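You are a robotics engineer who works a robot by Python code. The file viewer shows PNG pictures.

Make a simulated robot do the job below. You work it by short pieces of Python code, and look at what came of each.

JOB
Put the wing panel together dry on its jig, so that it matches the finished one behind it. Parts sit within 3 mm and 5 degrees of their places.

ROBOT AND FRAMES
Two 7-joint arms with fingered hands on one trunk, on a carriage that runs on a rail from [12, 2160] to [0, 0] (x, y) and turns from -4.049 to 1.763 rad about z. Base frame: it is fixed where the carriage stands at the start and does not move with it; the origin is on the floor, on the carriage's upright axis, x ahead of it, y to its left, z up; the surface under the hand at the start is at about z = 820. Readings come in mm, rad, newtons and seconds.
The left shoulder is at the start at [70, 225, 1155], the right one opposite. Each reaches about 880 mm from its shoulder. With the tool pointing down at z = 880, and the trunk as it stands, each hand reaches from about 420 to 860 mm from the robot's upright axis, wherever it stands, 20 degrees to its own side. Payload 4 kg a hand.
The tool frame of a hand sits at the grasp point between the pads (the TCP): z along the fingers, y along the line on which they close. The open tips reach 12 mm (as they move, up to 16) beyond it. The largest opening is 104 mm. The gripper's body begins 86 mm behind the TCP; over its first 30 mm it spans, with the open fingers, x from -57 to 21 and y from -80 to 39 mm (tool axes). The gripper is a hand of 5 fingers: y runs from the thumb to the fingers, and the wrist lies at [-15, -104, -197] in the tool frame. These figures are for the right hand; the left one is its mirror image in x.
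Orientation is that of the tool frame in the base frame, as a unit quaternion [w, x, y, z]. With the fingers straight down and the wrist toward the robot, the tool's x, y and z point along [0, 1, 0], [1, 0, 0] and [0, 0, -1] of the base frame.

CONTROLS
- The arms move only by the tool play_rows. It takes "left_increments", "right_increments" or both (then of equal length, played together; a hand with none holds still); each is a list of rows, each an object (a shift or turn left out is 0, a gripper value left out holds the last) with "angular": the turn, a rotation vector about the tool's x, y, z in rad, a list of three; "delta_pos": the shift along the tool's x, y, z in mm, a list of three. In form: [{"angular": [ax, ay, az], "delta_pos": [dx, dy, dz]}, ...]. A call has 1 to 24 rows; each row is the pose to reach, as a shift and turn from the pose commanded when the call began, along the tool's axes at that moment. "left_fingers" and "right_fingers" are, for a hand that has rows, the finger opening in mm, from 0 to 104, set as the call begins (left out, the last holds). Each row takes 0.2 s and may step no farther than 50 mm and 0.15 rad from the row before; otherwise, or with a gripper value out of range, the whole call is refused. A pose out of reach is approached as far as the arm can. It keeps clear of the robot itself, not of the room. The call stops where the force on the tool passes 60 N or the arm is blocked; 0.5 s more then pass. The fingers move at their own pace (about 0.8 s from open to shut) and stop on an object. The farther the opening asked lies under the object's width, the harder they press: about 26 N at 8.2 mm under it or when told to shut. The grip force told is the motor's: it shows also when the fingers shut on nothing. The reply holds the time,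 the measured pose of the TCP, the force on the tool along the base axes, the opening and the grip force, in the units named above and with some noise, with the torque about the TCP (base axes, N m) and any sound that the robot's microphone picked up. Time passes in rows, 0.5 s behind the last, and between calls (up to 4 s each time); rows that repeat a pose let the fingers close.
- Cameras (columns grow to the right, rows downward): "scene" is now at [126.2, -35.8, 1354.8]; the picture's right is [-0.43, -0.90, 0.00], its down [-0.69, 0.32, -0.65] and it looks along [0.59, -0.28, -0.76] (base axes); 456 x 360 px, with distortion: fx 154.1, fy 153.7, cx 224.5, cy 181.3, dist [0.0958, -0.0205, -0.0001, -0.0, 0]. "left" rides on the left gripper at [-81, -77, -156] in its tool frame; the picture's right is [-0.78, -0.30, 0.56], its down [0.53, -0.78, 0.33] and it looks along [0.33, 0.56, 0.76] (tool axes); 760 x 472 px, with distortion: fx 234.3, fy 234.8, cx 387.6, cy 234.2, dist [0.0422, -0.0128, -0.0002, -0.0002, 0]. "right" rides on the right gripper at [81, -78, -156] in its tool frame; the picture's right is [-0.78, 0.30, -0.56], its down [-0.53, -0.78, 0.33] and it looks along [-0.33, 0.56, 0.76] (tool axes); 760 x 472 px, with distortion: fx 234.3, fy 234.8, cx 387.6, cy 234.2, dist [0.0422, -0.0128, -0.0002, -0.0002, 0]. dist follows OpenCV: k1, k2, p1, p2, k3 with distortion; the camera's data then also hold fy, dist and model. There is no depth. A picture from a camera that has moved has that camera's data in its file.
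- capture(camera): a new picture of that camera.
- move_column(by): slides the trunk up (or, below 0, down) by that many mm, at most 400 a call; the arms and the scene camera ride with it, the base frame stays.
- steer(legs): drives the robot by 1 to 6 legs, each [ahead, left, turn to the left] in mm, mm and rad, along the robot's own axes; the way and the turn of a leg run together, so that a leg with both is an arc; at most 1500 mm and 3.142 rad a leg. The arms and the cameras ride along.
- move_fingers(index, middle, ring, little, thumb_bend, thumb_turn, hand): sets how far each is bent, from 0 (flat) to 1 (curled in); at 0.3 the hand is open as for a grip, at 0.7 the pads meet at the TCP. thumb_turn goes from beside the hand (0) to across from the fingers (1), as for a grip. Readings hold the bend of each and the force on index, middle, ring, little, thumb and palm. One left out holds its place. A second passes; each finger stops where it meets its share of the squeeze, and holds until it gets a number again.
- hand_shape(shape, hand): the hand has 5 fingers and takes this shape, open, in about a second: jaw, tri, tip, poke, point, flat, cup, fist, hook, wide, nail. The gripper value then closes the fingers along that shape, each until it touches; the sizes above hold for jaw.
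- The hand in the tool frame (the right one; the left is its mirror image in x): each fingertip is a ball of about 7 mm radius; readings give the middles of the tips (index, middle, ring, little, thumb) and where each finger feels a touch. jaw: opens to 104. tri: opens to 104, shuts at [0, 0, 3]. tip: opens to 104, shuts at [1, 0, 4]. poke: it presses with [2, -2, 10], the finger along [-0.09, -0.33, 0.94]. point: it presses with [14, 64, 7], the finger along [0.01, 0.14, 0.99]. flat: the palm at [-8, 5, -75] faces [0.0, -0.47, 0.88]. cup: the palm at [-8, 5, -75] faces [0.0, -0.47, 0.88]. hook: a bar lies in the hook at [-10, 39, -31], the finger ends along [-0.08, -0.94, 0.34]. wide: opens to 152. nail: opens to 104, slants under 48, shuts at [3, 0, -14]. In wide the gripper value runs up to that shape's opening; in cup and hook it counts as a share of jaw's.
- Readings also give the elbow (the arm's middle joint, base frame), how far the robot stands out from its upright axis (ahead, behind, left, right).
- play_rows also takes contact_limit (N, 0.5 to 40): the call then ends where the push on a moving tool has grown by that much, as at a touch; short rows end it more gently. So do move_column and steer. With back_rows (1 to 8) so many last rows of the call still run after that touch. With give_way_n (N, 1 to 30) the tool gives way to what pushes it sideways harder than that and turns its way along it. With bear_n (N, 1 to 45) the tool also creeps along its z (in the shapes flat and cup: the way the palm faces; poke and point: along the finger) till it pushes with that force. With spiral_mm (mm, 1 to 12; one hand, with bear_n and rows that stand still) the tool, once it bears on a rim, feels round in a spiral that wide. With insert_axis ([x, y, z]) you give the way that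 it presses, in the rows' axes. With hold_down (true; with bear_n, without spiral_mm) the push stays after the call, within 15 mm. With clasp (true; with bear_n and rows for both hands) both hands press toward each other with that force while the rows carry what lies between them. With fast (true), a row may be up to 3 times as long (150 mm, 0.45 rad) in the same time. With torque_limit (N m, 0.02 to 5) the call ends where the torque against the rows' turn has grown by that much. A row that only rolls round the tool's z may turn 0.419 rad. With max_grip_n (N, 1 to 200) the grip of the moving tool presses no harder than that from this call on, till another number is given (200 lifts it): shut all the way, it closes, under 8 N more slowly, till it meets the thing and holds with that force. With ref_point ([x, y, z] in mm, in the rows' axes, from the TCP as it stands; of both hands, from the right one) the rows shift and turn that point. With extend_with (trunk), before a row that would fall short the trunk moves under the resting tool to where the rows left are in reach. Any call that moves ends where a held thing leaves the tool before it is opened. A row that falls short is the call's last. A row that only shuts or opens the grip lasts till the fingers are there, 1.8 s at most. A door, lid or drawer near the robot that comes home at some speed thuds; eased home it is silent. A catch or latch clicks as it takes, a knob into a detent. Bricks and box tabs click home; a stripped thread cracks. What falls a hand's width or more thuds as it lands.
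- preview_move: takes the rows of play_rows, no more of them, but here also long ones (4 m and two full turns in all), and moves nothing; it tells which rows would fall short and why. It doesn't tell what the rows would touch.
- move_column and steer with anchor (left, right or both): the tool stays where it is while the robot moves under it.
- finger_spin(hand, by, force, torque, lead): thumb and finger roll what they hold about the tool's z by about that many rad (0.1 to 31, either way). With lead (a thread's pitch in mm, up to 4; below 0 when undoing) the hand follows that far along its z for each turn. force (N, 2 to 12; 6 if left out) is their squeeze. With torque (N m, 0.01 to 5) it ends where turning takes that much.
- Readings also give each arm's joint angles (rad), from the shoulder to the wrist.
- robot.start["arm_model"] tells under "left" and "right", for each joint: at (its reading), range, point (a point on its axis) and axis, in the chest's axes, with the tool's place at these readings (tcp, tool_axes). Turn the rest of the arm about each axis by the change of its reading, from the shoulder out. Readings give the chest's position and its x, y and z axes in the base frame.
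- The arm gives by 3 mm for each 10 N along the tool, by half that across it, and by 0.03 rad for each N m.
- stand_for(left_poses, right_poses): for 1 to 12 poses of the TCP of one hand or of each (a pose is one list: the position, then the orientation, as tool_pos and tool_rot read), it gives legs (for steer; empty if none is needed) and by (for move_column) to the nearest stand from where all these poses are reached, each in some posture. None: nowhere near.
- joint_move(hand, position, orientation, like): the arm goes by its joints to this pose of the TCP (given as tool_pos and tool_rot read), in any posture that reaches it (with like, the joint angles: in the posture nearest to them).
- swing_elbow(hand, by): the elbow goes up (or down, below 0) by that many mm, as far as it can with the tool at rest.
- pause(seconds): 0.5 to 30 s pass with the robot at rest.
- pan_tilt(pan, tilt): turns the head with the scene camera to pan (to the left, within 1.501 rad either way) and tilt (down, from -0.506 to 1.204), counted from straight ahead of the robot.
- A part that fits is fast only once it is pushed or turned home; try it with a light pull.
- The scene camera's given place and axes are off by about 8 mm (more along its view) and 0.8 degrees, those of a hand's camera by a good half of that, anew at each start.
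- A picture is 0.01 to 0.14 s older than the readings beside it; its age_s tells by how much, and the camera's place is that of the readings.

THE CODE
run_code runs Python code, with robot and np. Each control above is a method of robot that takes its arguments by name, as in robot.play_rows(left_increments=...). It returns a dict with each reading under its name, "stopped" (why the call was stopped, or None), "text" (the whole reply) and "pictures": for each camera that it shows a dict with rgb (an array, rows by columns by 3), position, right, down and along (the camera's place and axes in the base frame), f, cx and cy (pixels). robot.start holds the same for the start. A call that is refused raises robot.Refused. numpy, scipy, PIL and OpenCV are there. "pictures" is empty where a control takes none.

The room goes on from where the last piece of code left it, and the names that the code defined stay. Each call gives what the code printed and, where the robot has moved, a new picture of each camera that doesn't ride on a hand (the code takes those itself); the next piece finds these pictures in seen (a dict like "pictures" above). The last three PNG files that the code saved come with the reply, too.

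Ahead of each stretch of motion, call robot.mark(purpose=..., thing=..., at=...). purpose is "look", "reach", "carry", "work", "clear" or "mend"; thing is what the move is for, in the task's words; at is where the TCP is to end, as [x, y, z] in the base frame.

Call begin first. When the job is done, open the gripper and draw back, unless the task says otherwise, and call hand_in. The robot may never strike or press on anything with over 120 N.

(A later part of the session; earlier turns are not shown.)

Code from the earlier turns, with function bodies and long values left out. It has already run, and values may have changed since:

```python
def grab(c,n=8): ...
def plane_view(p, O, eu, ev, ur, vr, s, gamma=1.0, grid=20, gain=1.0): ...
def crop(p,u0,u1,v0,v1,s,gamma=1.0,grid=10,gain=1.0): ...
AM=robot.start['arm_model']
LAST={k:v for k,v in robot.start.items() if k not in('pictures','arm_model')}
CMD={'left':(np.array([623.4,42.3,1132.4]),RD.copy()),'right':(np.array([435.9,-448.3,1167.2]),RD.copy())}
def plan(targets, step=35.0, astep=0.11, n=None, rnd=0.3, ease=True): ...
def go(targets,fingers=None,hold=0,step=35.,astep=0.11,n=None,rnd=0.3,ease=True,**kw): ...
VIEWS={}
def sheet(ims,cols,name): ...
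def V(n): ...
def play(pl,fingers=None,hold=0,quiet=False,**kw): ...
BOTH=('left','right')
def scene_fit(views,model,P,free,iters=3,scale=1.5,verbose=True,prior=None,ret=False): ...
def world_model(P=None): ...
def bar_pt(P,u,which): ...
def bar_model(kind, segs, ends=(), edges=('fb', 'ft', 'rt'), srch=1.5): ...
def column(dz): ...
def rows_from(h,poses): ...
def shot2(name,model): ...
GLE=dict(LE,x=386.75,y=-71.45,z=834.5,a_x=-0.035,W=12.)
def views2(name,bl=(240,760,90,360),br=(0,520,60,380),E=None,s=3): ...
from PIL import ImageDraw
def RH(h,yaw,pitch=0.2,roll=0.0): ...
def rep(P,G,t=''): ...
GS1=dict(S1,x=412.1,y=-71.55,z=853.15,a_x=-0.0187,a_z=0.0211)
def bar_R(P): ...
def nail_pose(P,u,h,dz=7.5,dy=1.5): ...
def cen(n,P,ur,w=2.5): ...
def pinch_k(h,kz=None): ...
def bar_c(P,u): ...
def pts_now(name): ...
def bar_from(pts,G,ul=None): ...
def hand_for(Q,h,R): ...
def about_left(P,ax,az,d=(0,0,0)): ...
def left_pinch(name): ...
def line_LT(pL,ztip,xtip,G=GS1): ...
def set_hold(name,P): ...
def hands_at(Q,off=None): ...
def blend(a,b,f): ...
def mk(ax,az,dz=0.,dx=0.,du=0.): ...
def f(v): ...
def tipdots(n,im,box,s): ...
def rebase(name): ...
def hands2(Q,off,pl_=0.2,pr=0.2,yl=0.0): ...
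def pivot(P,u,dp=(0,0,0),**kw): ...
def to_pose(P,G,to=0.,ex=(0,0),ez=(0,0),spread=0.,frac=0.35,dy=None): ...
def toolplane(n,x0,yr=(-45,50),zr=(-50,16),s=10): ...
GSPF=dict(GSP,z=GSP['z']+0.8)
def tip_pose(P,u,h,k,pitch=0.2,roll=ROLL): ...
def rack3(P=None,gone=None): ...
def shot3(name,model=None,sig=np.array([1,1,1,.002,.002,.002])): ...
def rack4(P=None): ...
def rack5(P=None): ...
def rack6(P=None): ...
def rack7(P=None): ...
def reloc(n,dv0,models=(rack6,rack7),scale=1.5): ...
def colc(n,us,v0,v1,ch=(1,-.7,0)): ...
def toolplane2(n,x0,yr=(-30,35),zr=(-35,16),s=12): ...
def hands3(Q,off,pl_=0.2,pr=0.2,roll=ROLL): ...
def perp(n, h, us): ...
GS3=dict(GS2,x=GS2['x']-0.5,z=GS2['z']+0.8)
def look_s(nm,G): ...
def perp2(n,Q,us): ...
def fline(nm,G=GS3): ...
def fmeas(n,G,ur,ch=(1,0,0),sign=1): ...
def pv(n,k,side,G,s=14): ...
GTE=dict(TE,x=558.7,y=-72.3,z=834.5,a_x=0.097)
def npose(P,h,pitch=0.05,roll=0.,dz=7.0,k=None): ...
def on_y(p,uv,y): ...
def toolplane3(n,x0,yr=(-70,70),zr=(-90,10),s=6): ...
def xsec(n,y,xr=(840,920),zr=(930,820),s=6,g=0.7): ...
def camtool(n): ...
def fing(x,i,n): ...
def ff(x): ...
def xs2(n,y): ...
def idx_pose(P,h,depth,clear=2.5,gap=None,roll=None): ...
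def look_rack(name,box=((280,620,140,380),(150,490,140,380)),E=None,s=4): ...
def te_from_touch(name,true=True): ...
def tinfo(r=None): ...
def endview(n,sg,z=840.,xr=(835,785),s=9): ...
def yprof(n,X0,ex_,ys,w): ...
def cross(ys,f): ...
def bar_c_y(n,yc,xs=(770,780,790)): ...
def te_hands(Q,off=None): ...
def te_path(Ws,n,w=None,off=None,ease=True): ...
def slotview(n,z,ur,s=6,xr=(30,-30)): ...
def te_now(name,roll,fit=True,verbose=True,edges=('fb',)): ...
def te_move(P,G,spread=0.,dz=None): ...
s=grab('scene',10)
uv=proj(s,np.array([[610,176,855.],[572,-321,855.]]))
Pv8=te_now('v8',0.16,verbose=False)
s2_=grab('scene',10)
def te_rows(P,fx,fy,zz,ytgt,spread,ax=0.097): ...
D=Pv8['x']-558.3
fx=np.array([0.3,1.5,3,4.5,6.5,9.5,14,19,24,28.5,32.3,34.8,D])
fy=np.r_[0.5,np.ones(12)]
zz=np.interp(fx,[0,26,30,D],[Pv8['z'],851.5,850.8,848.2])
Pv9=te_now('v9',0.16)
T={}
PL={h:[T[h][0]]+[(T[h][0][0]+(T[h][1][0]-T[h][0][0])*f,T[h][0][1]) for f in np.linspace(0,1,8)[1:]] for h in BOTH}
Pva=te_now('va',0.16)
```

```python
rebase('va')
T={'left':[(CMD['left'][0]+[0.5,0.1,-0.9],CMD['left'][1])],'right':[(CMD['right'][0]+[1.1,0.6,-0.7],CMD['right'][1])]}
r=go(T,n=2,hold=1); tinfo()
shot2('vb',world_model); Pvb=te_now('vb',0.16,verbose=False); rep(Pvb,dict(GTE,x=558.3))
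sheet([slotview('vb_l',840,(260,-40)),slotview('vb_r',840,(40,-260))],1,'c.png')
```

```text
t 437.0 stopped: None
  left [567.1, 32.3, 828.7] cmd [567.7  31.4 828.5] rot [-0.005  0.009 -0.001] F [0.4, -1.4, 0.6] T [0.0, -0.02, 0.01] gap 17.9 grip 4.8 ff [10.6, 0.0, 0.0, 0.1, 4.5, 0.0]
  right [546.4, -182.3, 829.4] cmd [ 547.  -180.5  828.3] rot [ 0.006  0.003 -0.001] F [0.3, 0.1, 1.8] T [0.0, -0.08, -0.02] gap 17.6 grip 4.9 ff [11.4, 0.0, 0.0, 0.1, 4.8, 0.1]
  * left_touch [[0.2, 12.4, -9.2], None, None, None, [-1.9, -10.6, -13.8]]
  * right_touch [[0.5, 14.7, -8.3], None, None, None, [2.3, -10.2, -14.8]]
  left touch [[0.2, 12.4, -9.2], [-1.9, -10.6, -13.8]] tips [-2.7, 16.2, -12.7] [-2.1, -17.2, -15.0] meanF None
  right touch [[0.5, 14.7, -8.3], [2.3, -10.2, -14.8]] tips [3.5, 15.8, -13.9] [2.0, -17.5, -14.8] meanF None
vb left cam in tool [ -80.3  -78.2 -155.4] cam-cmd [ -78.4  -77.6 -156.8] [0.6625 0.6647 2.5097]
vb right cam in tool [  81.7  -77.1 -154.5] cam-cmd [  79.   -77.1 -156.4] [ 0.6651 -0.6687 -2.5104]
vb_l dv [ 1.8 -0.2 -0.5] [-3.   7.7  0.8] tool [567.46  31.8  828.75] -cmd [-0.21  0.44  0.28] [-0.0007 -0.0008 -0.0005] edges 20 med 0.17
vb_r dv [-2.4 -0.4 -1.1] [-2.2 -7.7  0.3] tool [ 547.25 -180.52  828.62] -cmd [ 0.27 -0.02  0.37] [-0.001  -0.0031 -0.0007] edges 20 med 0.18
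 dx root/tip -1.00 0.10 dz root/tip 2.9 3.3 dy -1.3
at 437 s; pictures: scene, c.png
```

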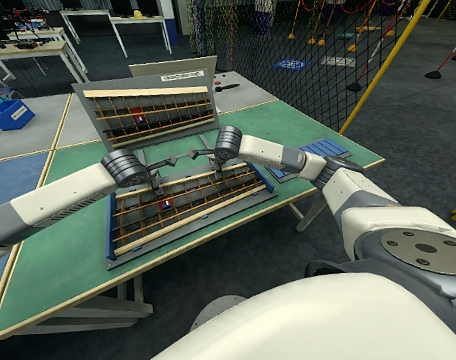

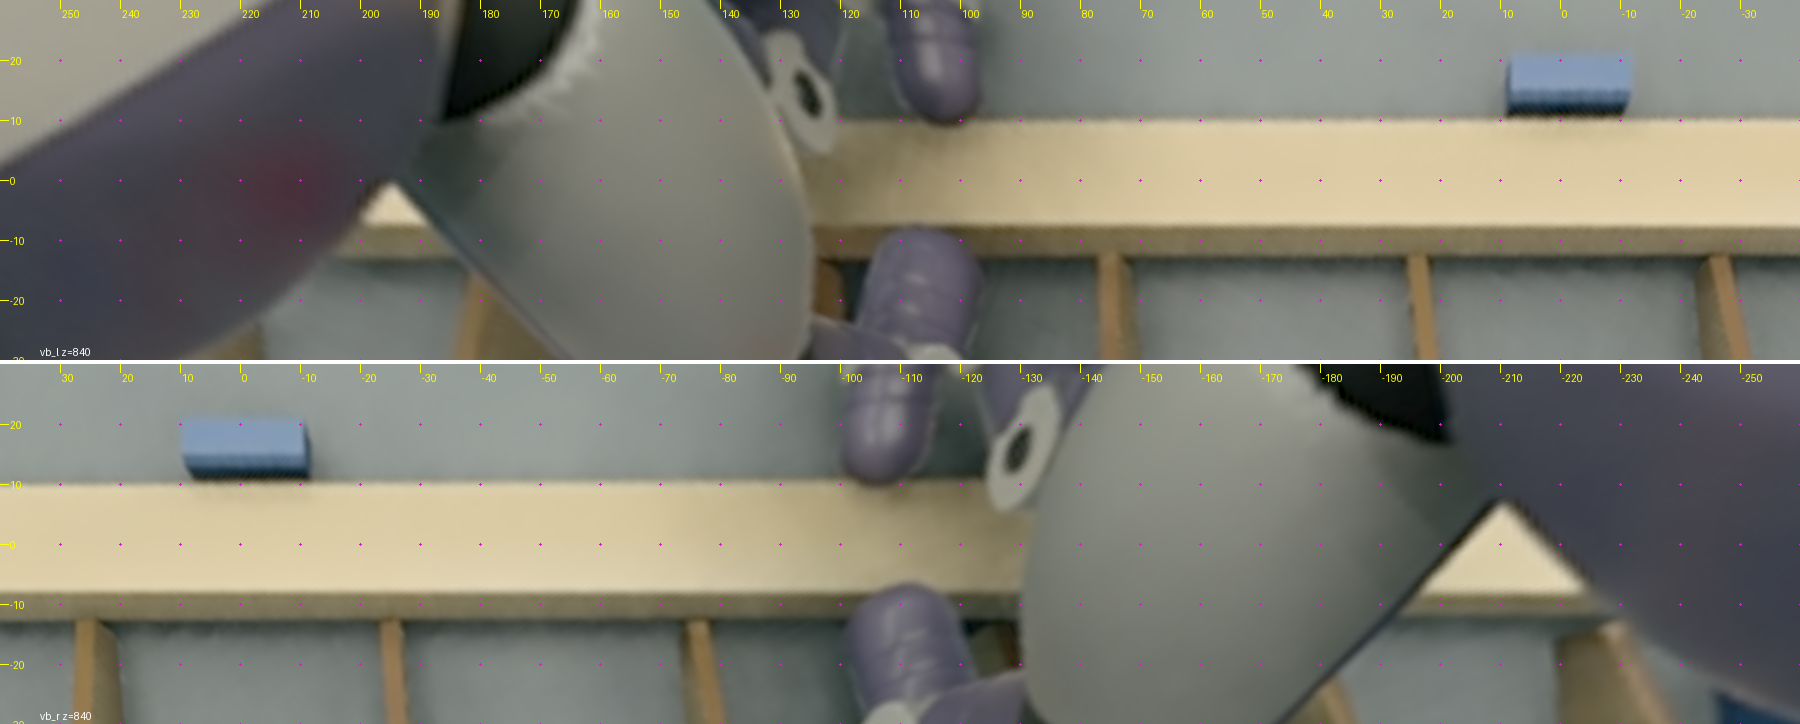

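```python
robot.mark(purpose='clear',thing='trailing edge',at=[600,60,930])
T={'left':[(CMD['left'][0]+[0.6,0,0.3],CMD['left'][1])],'right':[(CMD['right'][0]+[0.9,0,0.5],CMD['right'][1])]}
r=go(T,n=1,hold=1,fingers={'left':29,'right':24.5}); tinfo()
shot2('vc',world_model)
def te_rest(name,P0=None,verbose=2):
    P=dict(P0 or dict(GTE,x=558.0,W=23.2)); sg={name+'_l':[(-60,0),(0,45),(45,88)],name+'_r':[(-92,-50),(-50,-10),(-10,50)]}
    scene_fit(list(sg),bar_model('te',sg,edges=('ft','rt'),srch=2.5),P,['x','a_x','W'],verbose=verbose); return P
Pvc=te_rest('vc'); rep(Pvc,dict(GTE,x=558.3))
sheet([slotview('vc_l',840,(260,-40)),slotview('vc_r',840,(40,-260))],1,'c.png')
views2('vc',bl=(200,760,100,440),br=(0,580,100,440),s=3)
```

```text
t 437.9 stopped: None
  left [567.3, 32.2, 827.6] cmd [568.3  31.4 828.8] rot [-0.007  0.005 -0.001] F [-0.3, -0.2, 1.5] T [-0.03, -0.04, -0.01] gap 28.2 grip 0.2 ff [1.0, 0.0, 0.0, 0.1, 0.0, 0.0]
  right [548.0, -180.3, 829.5] cmd [ 547.9 -180.5  828.8] rot [ 0.005  0.004 -0.001] F [0.6, 0.1, 0.5] T [-0.01, 0.07, 0.01] gap 23.4 grip 0.1 ff [0.3, 0.1, 0.1, 0.0, 0.3, 0.0]
  * left_touch [[-4.3, 19.1, -6.5], None, None, None, None]
  * right_touch [[5.2, 23.2, -6.9], None, None, None, None]
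  left touch [[-4.3, 19.1, -6.5]] tips [-2.6, 20.8, -13.6] [-1.4, -22.7, -14.7] meanF None
  right touch [[5.2, 23.2, -6.9]] tips [3.2, 19.4, -12.7] [1.6, -19.4, -14.7] meanF None
vc left cam in tool [ -81.7  -76.2 -157.4] cam-cmd [ -79.8  -76.6 -157.1] [0.6629 0.6676 2.5102]
vc right cam in tool [  82.   -77.8 -155.2] cam-cmd [  81.6  -77.1 -156.6] [ 0.6694 -0.6668 -2.5088]
vc_l dv [ 2.   1.4 -0.5] [-1.5  6.9  0.2] tool [567.71  31.15 828.69] -cmd [-0.55 -0.2  -0.08] [-0.0011 -0.0011  0.0002] edges 20 med 0.19
vc_r dv [-1.3  1.1 -0.4] [-1.6 -3.  -0.5] tool [ 547.36 -179.57  828.73] -cmd [-0.53  0.93 -0.02] [-0.0004 -0.0001 -0.0001] edges 19 med 0.17
{'x': (558.5, 0.02), 'a_x': (0.0991, 0.0005), 'W': (23.68, 0.04)}
   vc_lft0 vc_l:0.06
   vc_lrt0 vc_l:0.11
   vc_lft1 vc_l:0.05
   vc_lrt1 vc_l:-0.01
   vc_lft2 vc_l:0.04
   vc_lrt2 vc_l:-0.06
   vc_rft0 vc_r:0.01
   vc_rrt0 vc_r:-0.05
   vc_rft1 vc_r:-0.04
   vc_rrt1 vc_r:0.00
   vc_rft2 vc_r:-0.11
   vc_rrt2 vc_r:0.06
 dx root/tip 0.68 -0.28 dz root/tip 0.0 0.0 dy 0.0
at 438 s; pictures: scene, c.png, a.png, b.png
```

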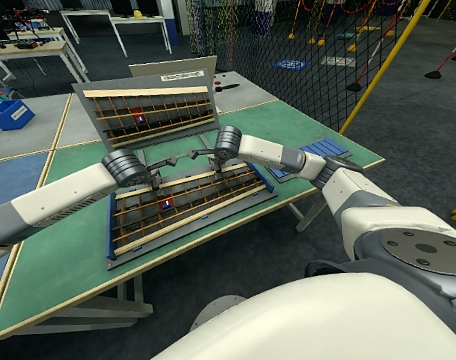

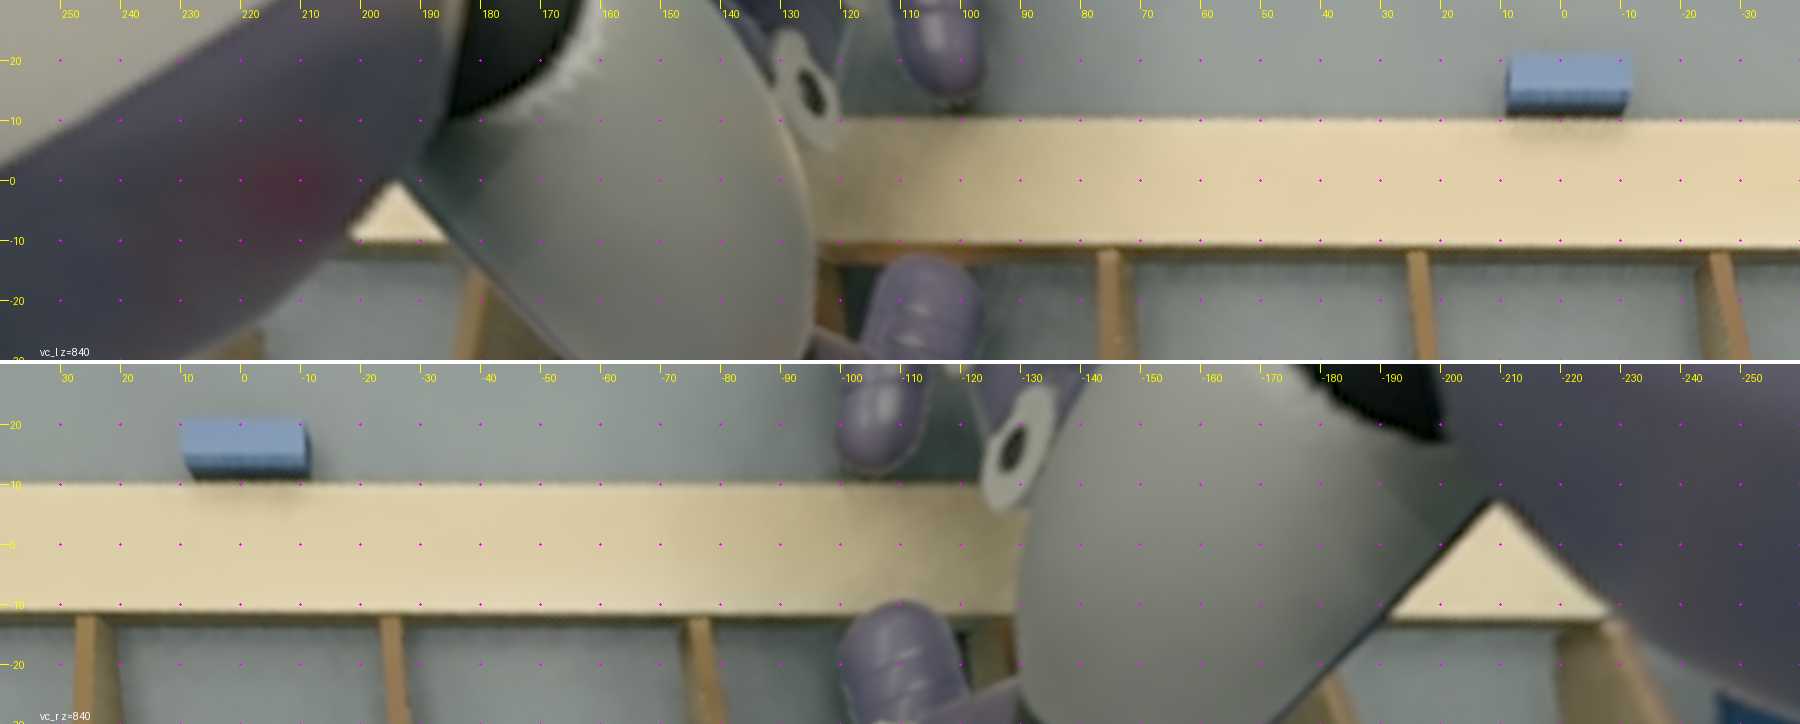

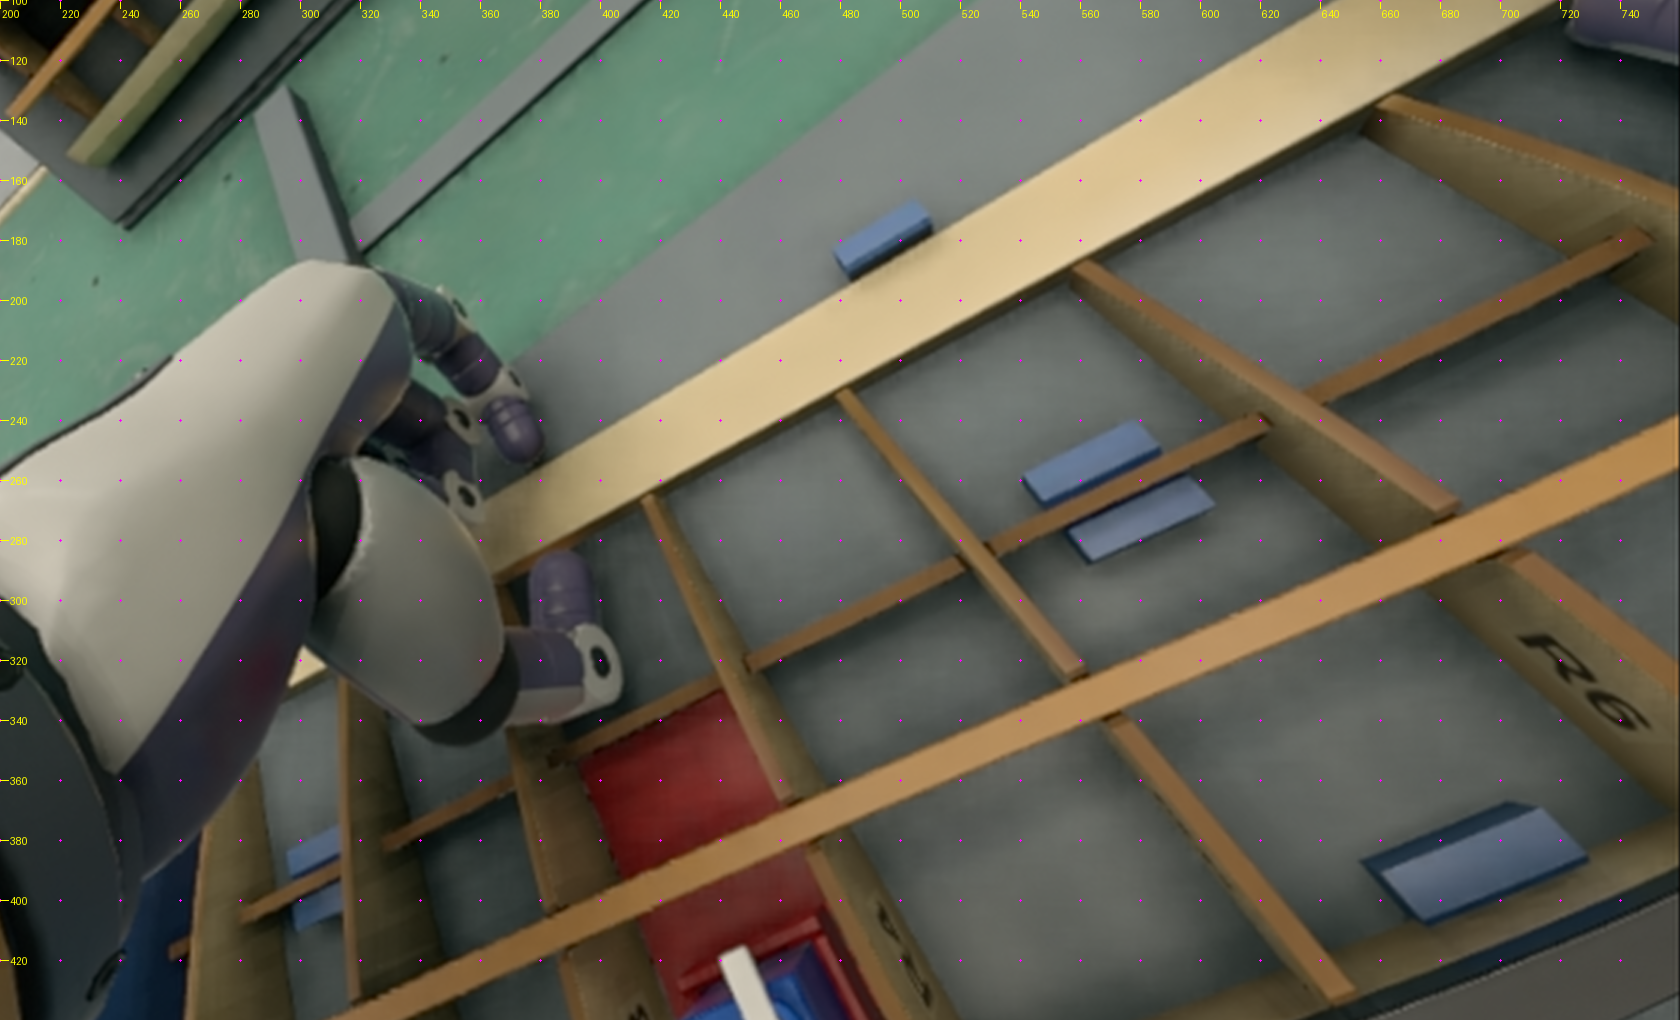

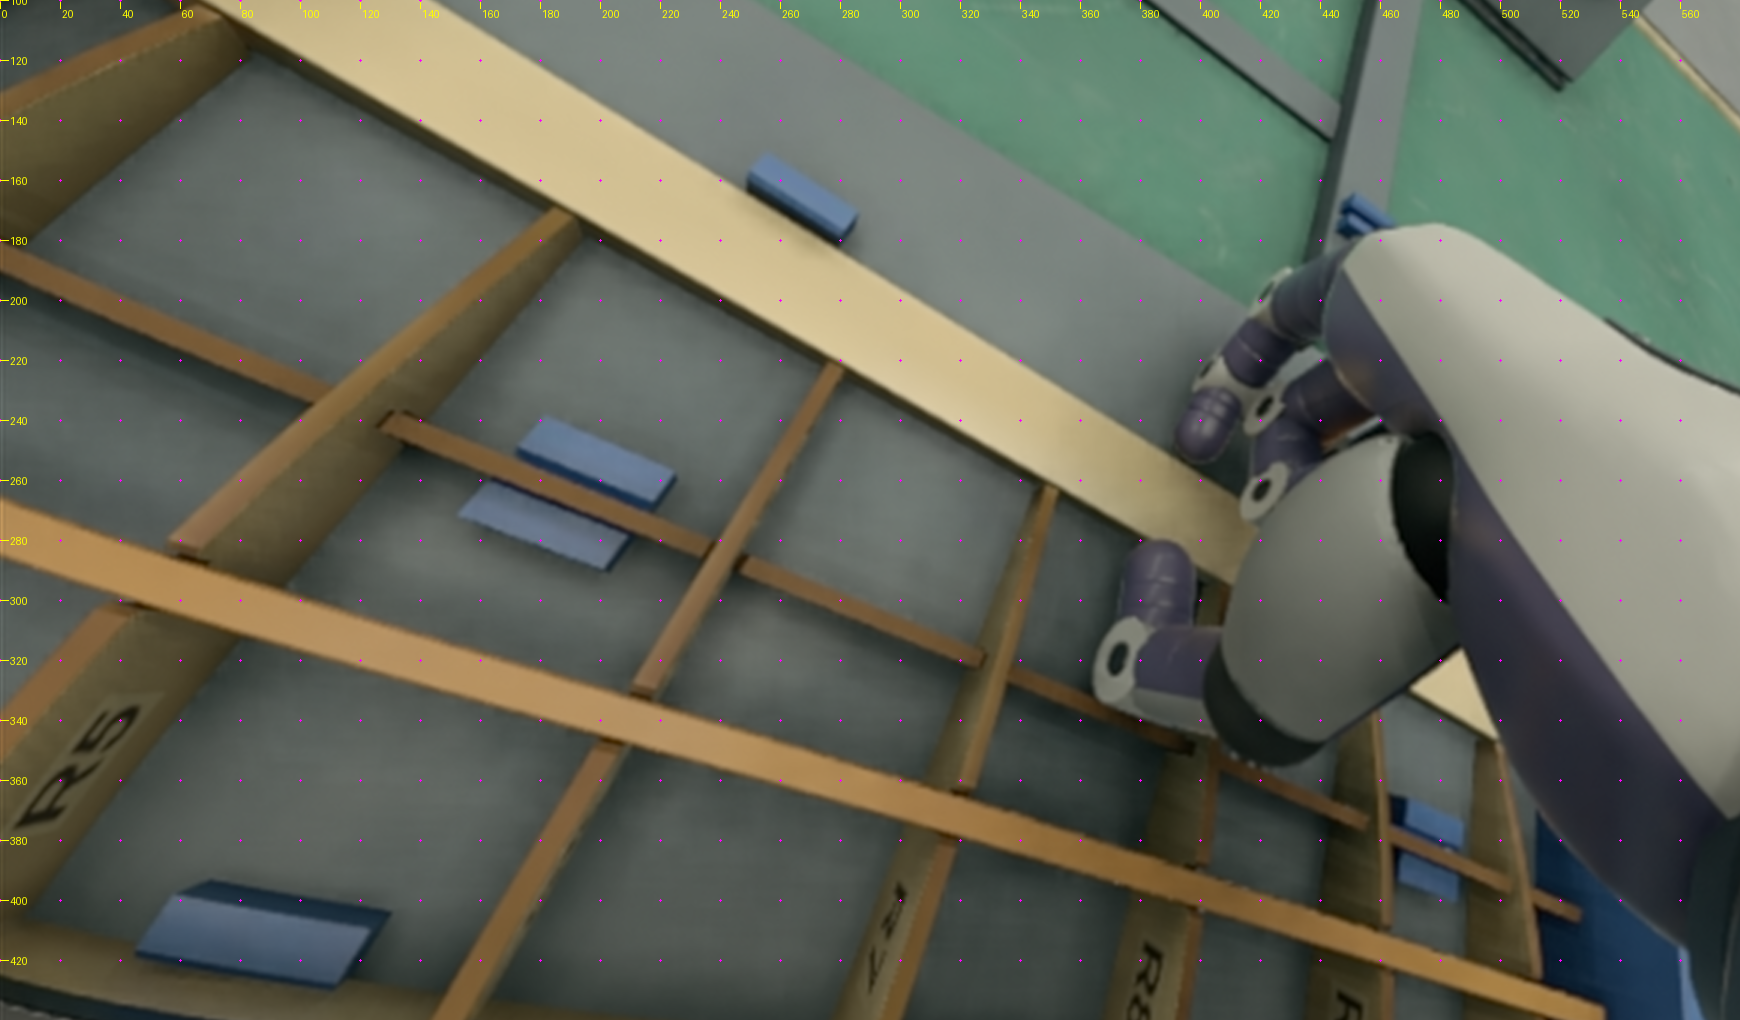

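```python
rebase('vc')
def retreat(xe,ze,pitch=0.15,roll=-0.05,yl=60.,yr=-200.):
    T={}
    for h in BOTH:
        p,R=CMD[h]; R2=RH(h,-0.02,pitch,roll); Rm=RH(h,-0.08,0.08,0.04)
        T[h]=[(p+[0.6 if h=='right' else 0,0,16],R),(p+[-6,0,62],Rm),(np.array([xe,yl if h=='left' else yr,ze]),R2)]
    return T
for xe,ze,pit,rol in ((400,905,0.15,-0.05),(400,905,0.2,-0.2),(380,920,0.2,-0.35)):
    T=retreat(xe,ze,pit,rol); PL=plan(T,step=18); print(xe,ze,len(PL['left'])); r=robot.preview_move(**{h+'_increments':rows_from(h,v) for h,v in PL.items()}); print(r['text'][:600])
print(LAST['left_joint angles'],LAST['right_joint angles'],AM['right']['range'])
```

```text
400 905 17
right hand would fall short: row 14, 15, 16, 17 (row 14: joint 4 at its end (1 is at the shoulder); short by 6.0 mm and 0.0 rad; the last pose is in reach with the trunk moved by -150.0 mm; with extend_with the robot looks for a place from which the rows are in reach)
left fingertips at the last pose, as now bent (base frame): [[422.0, 61.0, 921.0], [397.0, 78.0, 961.0], [395.0, 96.0, 965.0], [394.0, 108.0, 968.0], [379.0, 62.0, 920.0]]
right fingertips at the last pose, as now bent (base frame): [[419.0, -201.0, 920.0], [395.0, -219.0, 961.0], [392.0, -236.0, 965.0], [391.0, -248.0, 968.0], [
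400 905 17
left hand would fall short: row 15, 16, 17 (row 15: joint 4 at its end (1 is at the shoulder); short by 8.0 mm and 0.017 rad; the last pose is in reach with the trunk moved by 100.0 mm; with extend_with the robot looks for a place from which the rows are in reach)
right hand would fall short: row 13, 14, 15, 16, 17 (row 13: joint 4 at its end (1 is at the shoulder); short by 9.0 mm and 0.017 rad; the last pose is in reach with the trunk moved by 150.0 mm; with extend_with the robot looks for a place from which the rows are in reach)
left fingertips at the last pose, as now bent (base frame): [
380 920 19
left hand would fall short: row 15, 16, 17, 18, 19 (row 15: joint 4 at its end (1 is at the shoulder); short by 13.0 mm and 0.035 rad; the last pose is in reach with the trunk moved by 150.0 mm; with extend_with the robot looks for a place from which the rows are in reach)
right hand would fall short: row 13, 14, 15, 16, 17, 18, 19 (row 13: joint 4 at its end (1 is at the shoulder); short by 13.0 mm and 0.035 rad; the last pose is in reach with the trunk moved by 200.0 mm; with extend_with the robot looks for a place from which the rows are in reach)
left fingertips at the last pose, as now be
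[1.321, 0.49, -1.449, 1.803, 0.815, -1.367, 1.264] [0.948, 0.775, -0.97, 1.986, -2.4, 1.557, -2.063] [[-1.15192, 2.96706], [-0.40143, 2.56563], [-2.56563, 2.56563], [0.03491, 2.51327], [-2.86234, 2.86234], [-2.00713, 2.00713], [-3.00197, 3.00197]]
at 438 s; pictures: scene
```

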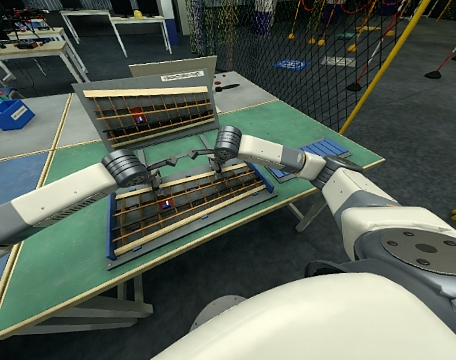

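```python
T={h:[(CMD[h][0]+[0.6 if h=='right' else 0,0,18],CMD[h][1])] for h in BOTH}
r=go(T,n=4); tinfo()
if not r['stopped'] and all(max(r[h+'_finger forces'])<0.5 for h in BOTH):
    column(102)
shot2('vd',world_model); views2('vd',bl=(200,760,100,472),br=(0,580,100,472),s=3)
```

```text
t 439.2 stopped: None
  left [568.6, 31.7, 847.2] cmd [567.7  31.2 846.7] rot [-0.005  0.006 -0.003] F [1.2, 1.0, -0.3] T [-0.01, -0.03, -0.01] gap 28.4 grip 0.0 ff [0.0, 0.0, 0.0, 0.0, 0.0, 0.1]
  right [547.3, -179.7, 847.1] cmd [ 548.  -179.6  846.7] rot [ 0.005  0.004 -0.   ] F [-0.3, 0.9, -0.7] T [0.0, 0.04, 0.02] gap 24.2 grip 0.0 ff [0.0, 0.0, 0.0, 0.1, 0.0, 0.0]
  left touch [] tips [-2.0, 22.3, -13.8] [-1.4, -22.7, -14.7] meanF None
  right touch [] tips [1.6, 20.0, -13.4] [1.6, -19.4, -14.7] meanF None
t 441.1 stopped: None
  left [570.0, 32.9, 948.0] cmd [567.7  31.2 948.7] rot [-0.005  0.006 -0.003] F [0.7, 0.0, 0.0] T [0.02, 0.01, -0.01] gap 28.4 grip 0.0 ff [0.0, 0.1, 0.0, 0.0, 0.0, 0.1]
  right [548.4, -180.2, 947.6] cmd [ 548.  -179.6  948.7] rot [ 0.005  0.007 -0.   ] F [-0.4, -0.5, 0.0] T [0.01, 0.0, 0.01] gap 24.2 grip 0.1 ff [0.1, 0.0, 0.0, 0.0, 0.0, 0.1]
[0.7, 0.0, 1193.5]
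vd left cam in tool [ -81.7  -78.6 -155.1] cam-cmd [ -78.7  -75.8 -155.5] [0.6651 0.6601 2.511 ]
vd right cam in tool [  81.4  -77.1 -155.9] cam-cmd [  80.1  -75.3 -155.8] [ 0.6665 -0.6659 -2.5085]
vd_l dv [-0.3  0.5 -0.5] [-2.5  1.6  1.9] tool [568.4   32.84 947.83] -cmd [ 0.68  1.69 -0.86] [-0.0033  0.0055  0.0005] edges 28 med 0.17
vd_r dv [-0.9  1.4 -0.3] [ 1.9  0.2 -0.4] tool [ 548.01 -180.26  947.14] -cmd [ 0.05 -0.69 -1.58] [0.0031 0.0053 0.0005] edges 27 med 0.12
at 441 s; pictures: scene, a.png, b.png
```

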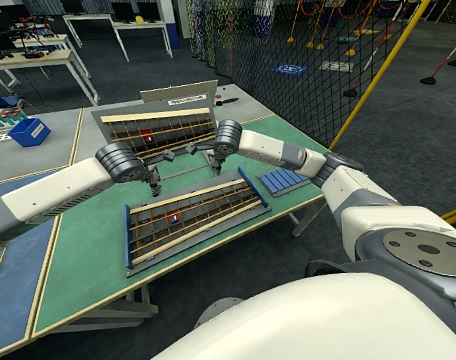

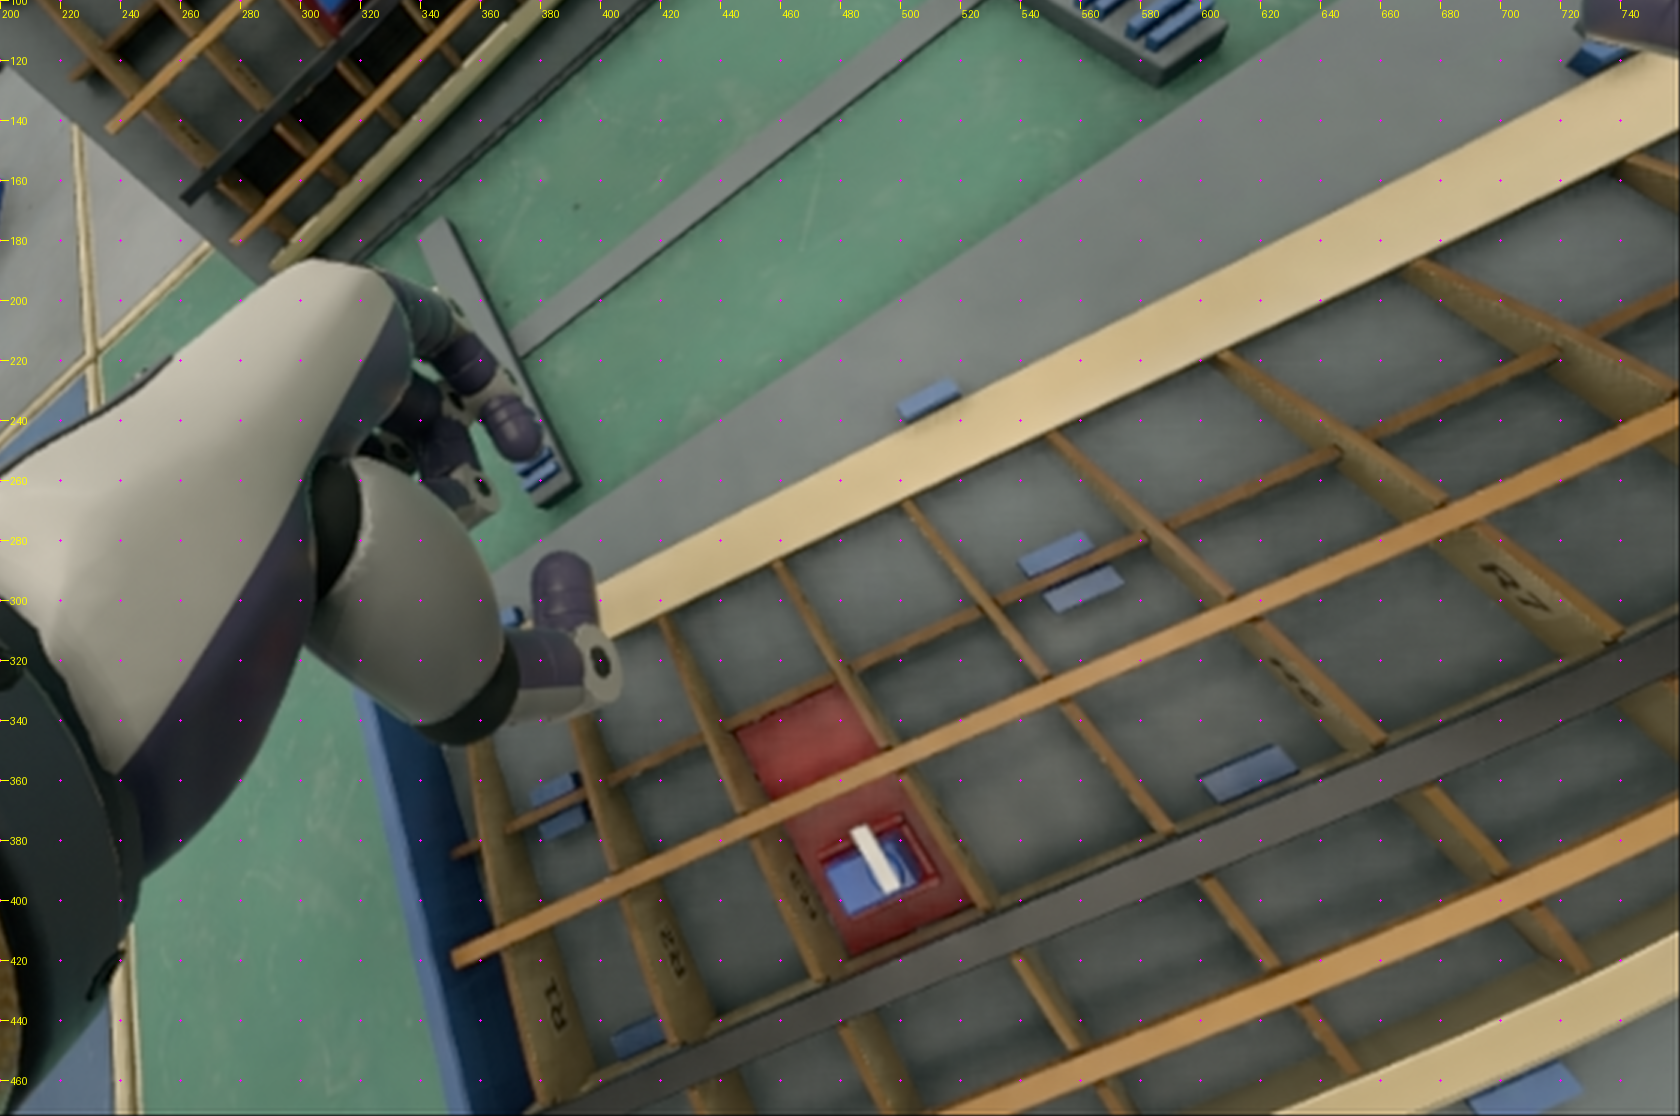

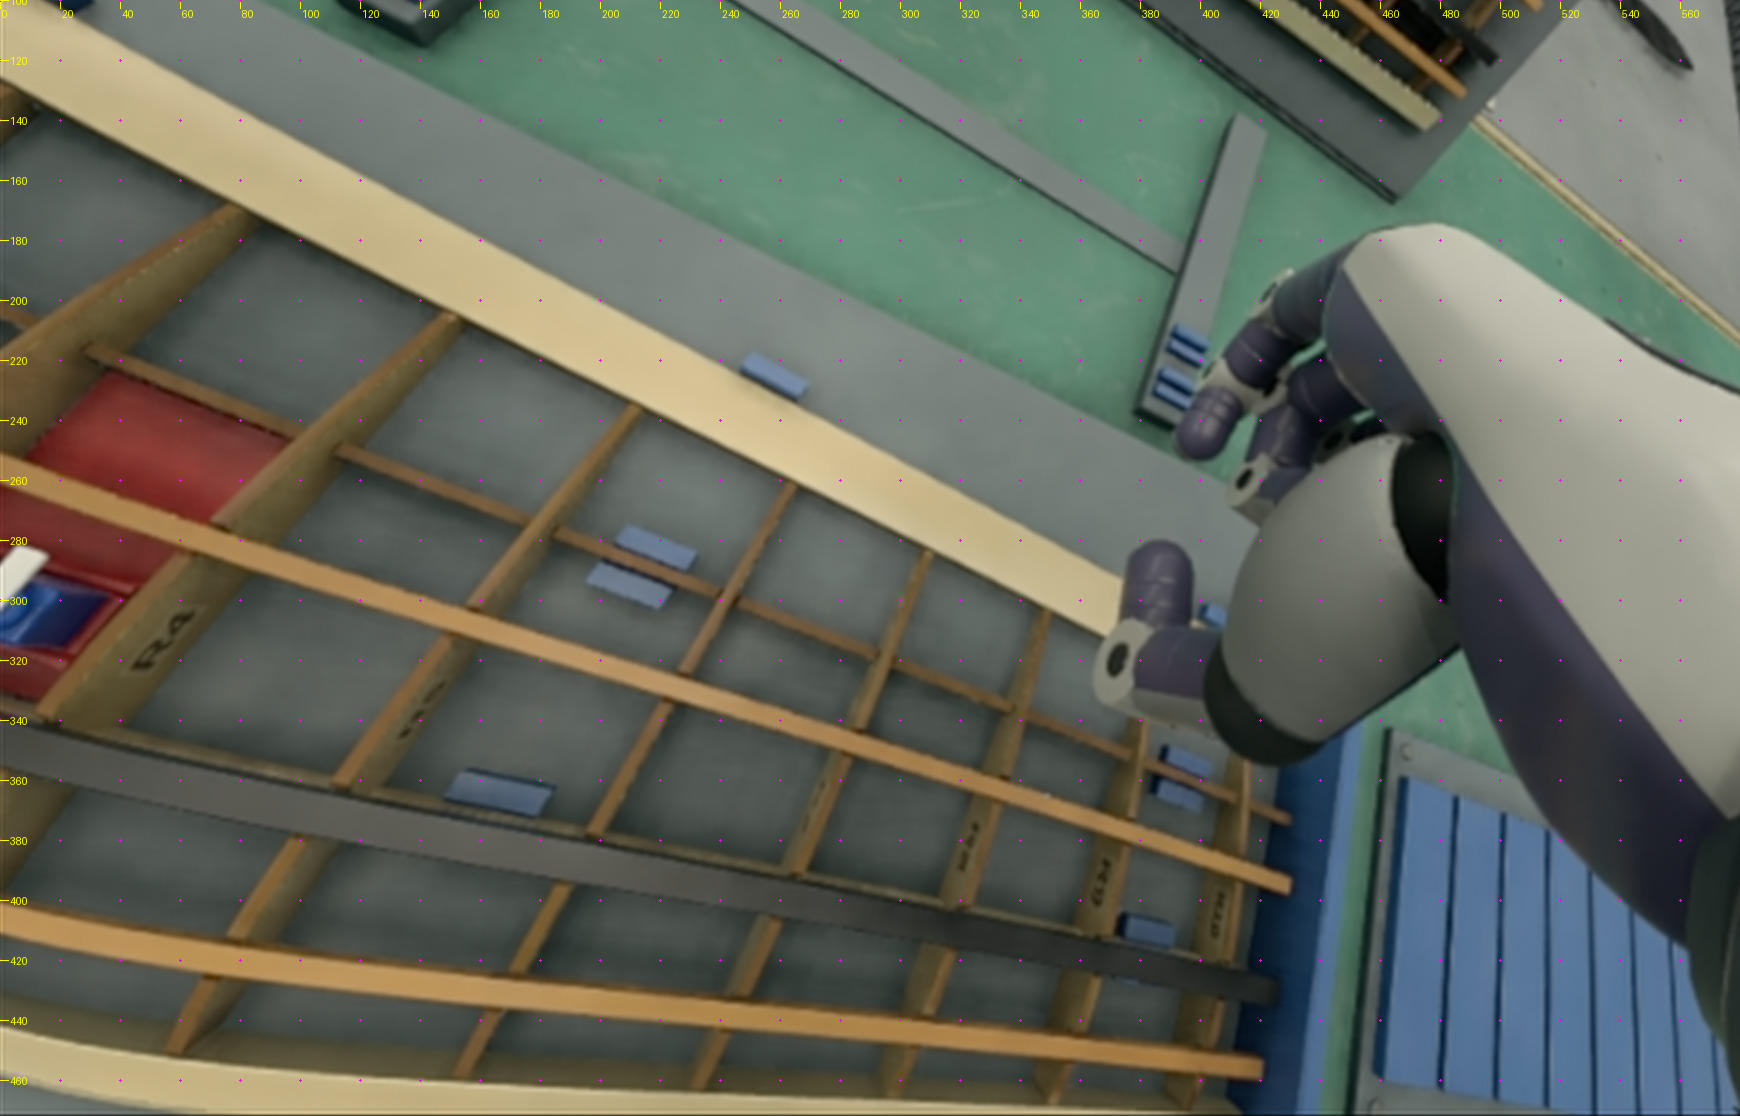

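```python
rebase('vd')
for xe,ze,yl,yr,pit,rol in ((385,930,110,-235,0.2,-0.1),(370,930,130,-250,0.2,-0.1),(360,925,150,-270,0.2,-0.05),(400,925,110,-235,0.2,-0.1)):
    T={h:[(np.array([xe,yl if h=='left' else yr,ze]),RH(h,0,pit,rol))] for h in BOTH}
    PL=plan(T,step=28); r=robot.preview_move(**{h+'_increments':rows_from(h,v) for h,v in PL.items()}); print(xe,len(PL['left']),r['text'].split('left fingertips')[0])
```

```text
385 10 left hand would fall short: row 9, 10 (row 9: joint 4 at its end (1 is at the shoulder); short by 18.0 mm and 0.017 rad; the last pose is in reach with the trunk moved by 100.0 mm; with extend_with the robot looks for a place from which the rows are in reach)
right hand would fall short: row 8, 9, 10 (row 8: joint 4 at its end (1 is at the shoulder); short by 10.0 mm and 0.017 rad; the last pose is in reach with the trunk moved by 100.0 mm; with extend_with the robot looks for a place from which the rows are in reach)

370 11 left hand would fall short: row 9, 10, 11 (row 9: joint 4 at its end (1 is at the shoulder); short by 20.0 mm and 0.017 rad; the last pose is in reach with the trunk moved by 100.0 mm; with extend_with the robot looks for a place from which the rows are in reach)
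right hand would fall short: row 8, 9, 10, 11 (row 8: joint 4 at its end (1 is at the shoulder); short by 4.0 mm and 0.0 rad; the last pose is in reach with the trunk moved by 100.0 mm; with extend_with the robot looks for a place from which the rows are in reach)

360 12 left hand would fall short: row 9, 10, 11, 12 (row 9: joint 4 at its end (1 is at the shoulder); short by 6.0 mm and 0.0 rad; the last pose is in reach with the trunk moved by 100.0 mm; with extend_with the robot looks for a place from which the rows are in reach)
right hand would fall short: row 9, 10, 11, 12 (row 9: joint 4 at its end (1 is at the shoulder); short by 5.0 mm and 0.0 rad; the last pose is in reach with the trunk moved by 100.0 mm; with extend_with the robot looks for a place from which the rows are in reach)

400 10 left hand would fall short: row 9, 10 (row 9: joint 4 at its end (1 is at the shoulder); short by 3.0 mm and 0.0 rad; the last pose is in reach with the trunk moved by 50.0 mm; with extend_with the robot looks for a place from which the rows are in reach)
right hand would fall short: row 9, 10 (row 9: joint 4 at its end (1 is at the shoulder); short by 8.0 mm and 0.017 rad; the last pose is in reach with the trunk moved by 50.0 mm; with extend_with the robot looks for a place from which the rows are in reach)
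at 441 s; pictures: scene
```

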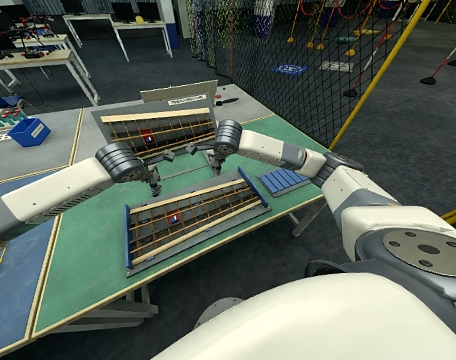

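```python
print(GS1,GSPF,GS3,GLE,sep='\n')
def xs3(n,y,xr=(360,600),zr=(880,830),s=7):
    im=plane_view(V(n),[0,y,0],[1,0,0],[0,0,1],xr,zr,s,gamma=0.7,grid=10); d=ImageDraw.Draw(im); d.text((40,im.height-14),f'{n} y={y}',fill=(255,255,255))
    for G in (GS1,GSPF,GS3,GLE,GTE):
        u=y-G['y']; P=[bar_pt(G,u,k) for k in('fb','ft','rt','rb','fb')]; d.line([((p[0]-xr[0])*s,(zr[0]-p[2])*s) for p in P],fill=(255,0,0))
    return im
sheet([xs3(n,-271) for n in ('vd_r','w0_r','x8_r','ze_r','z1_r')],1,'a.png')
sheet([xs3(n,-296.3+1.5) for n in ('vd_r','w0_r','x8_r','ze_r','z1_r')],1,'b.png')
```

```text
{'x': 412.1, 'y': -71.55, 'z': 853.15, 'a_x': -0.0187, 'a_z': 0.0211, 'a_roll': 0.0, 'W': 5.0, 'a_W': 0.0, 'hf': 5.0, 'a_hf': 0, 'hr': 5.0, 'a_hr': 0, 'L': 495.7}
{'x': 439.4, 'y': -71.7, 'z': 856.1999999999999, 'a_x': 0.0052, 'a_z': 0.0249, 'a_roll': 0.0, 'W': 8.0, 'a_W': 0.0, 'hf': 6.0, 'a_hf': 0, 'hr': 6.0, 'a_hr': 0, 'L': 495.0}
{'x': 479.8, 'y': -71.9, 'z': 854.3, 'a_x': 0.0413, 'a_z': 0.021, 'a_roll': 0.0, 'W': 5.0, 'a_W': 0.0, 'hf': 5.0, 'a_hf': 0, 'hr': 5.0, 'a_hr': 0, 'L': 495.8}
{'x': 386.75, 'y': -71.45, 'z': 834.5, 'a_x': -0.035, 'a_z': 0.0, 'a_roll': 0.0, 'W': 12.0, 'a_W': 0.0, 'hf': 9.0, 'a_hf': 0.0, 'hr': 16.9, 'a_hr': 0.014, 'L': 497.5}
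at 441 s; pictures: a.png, b.png
```

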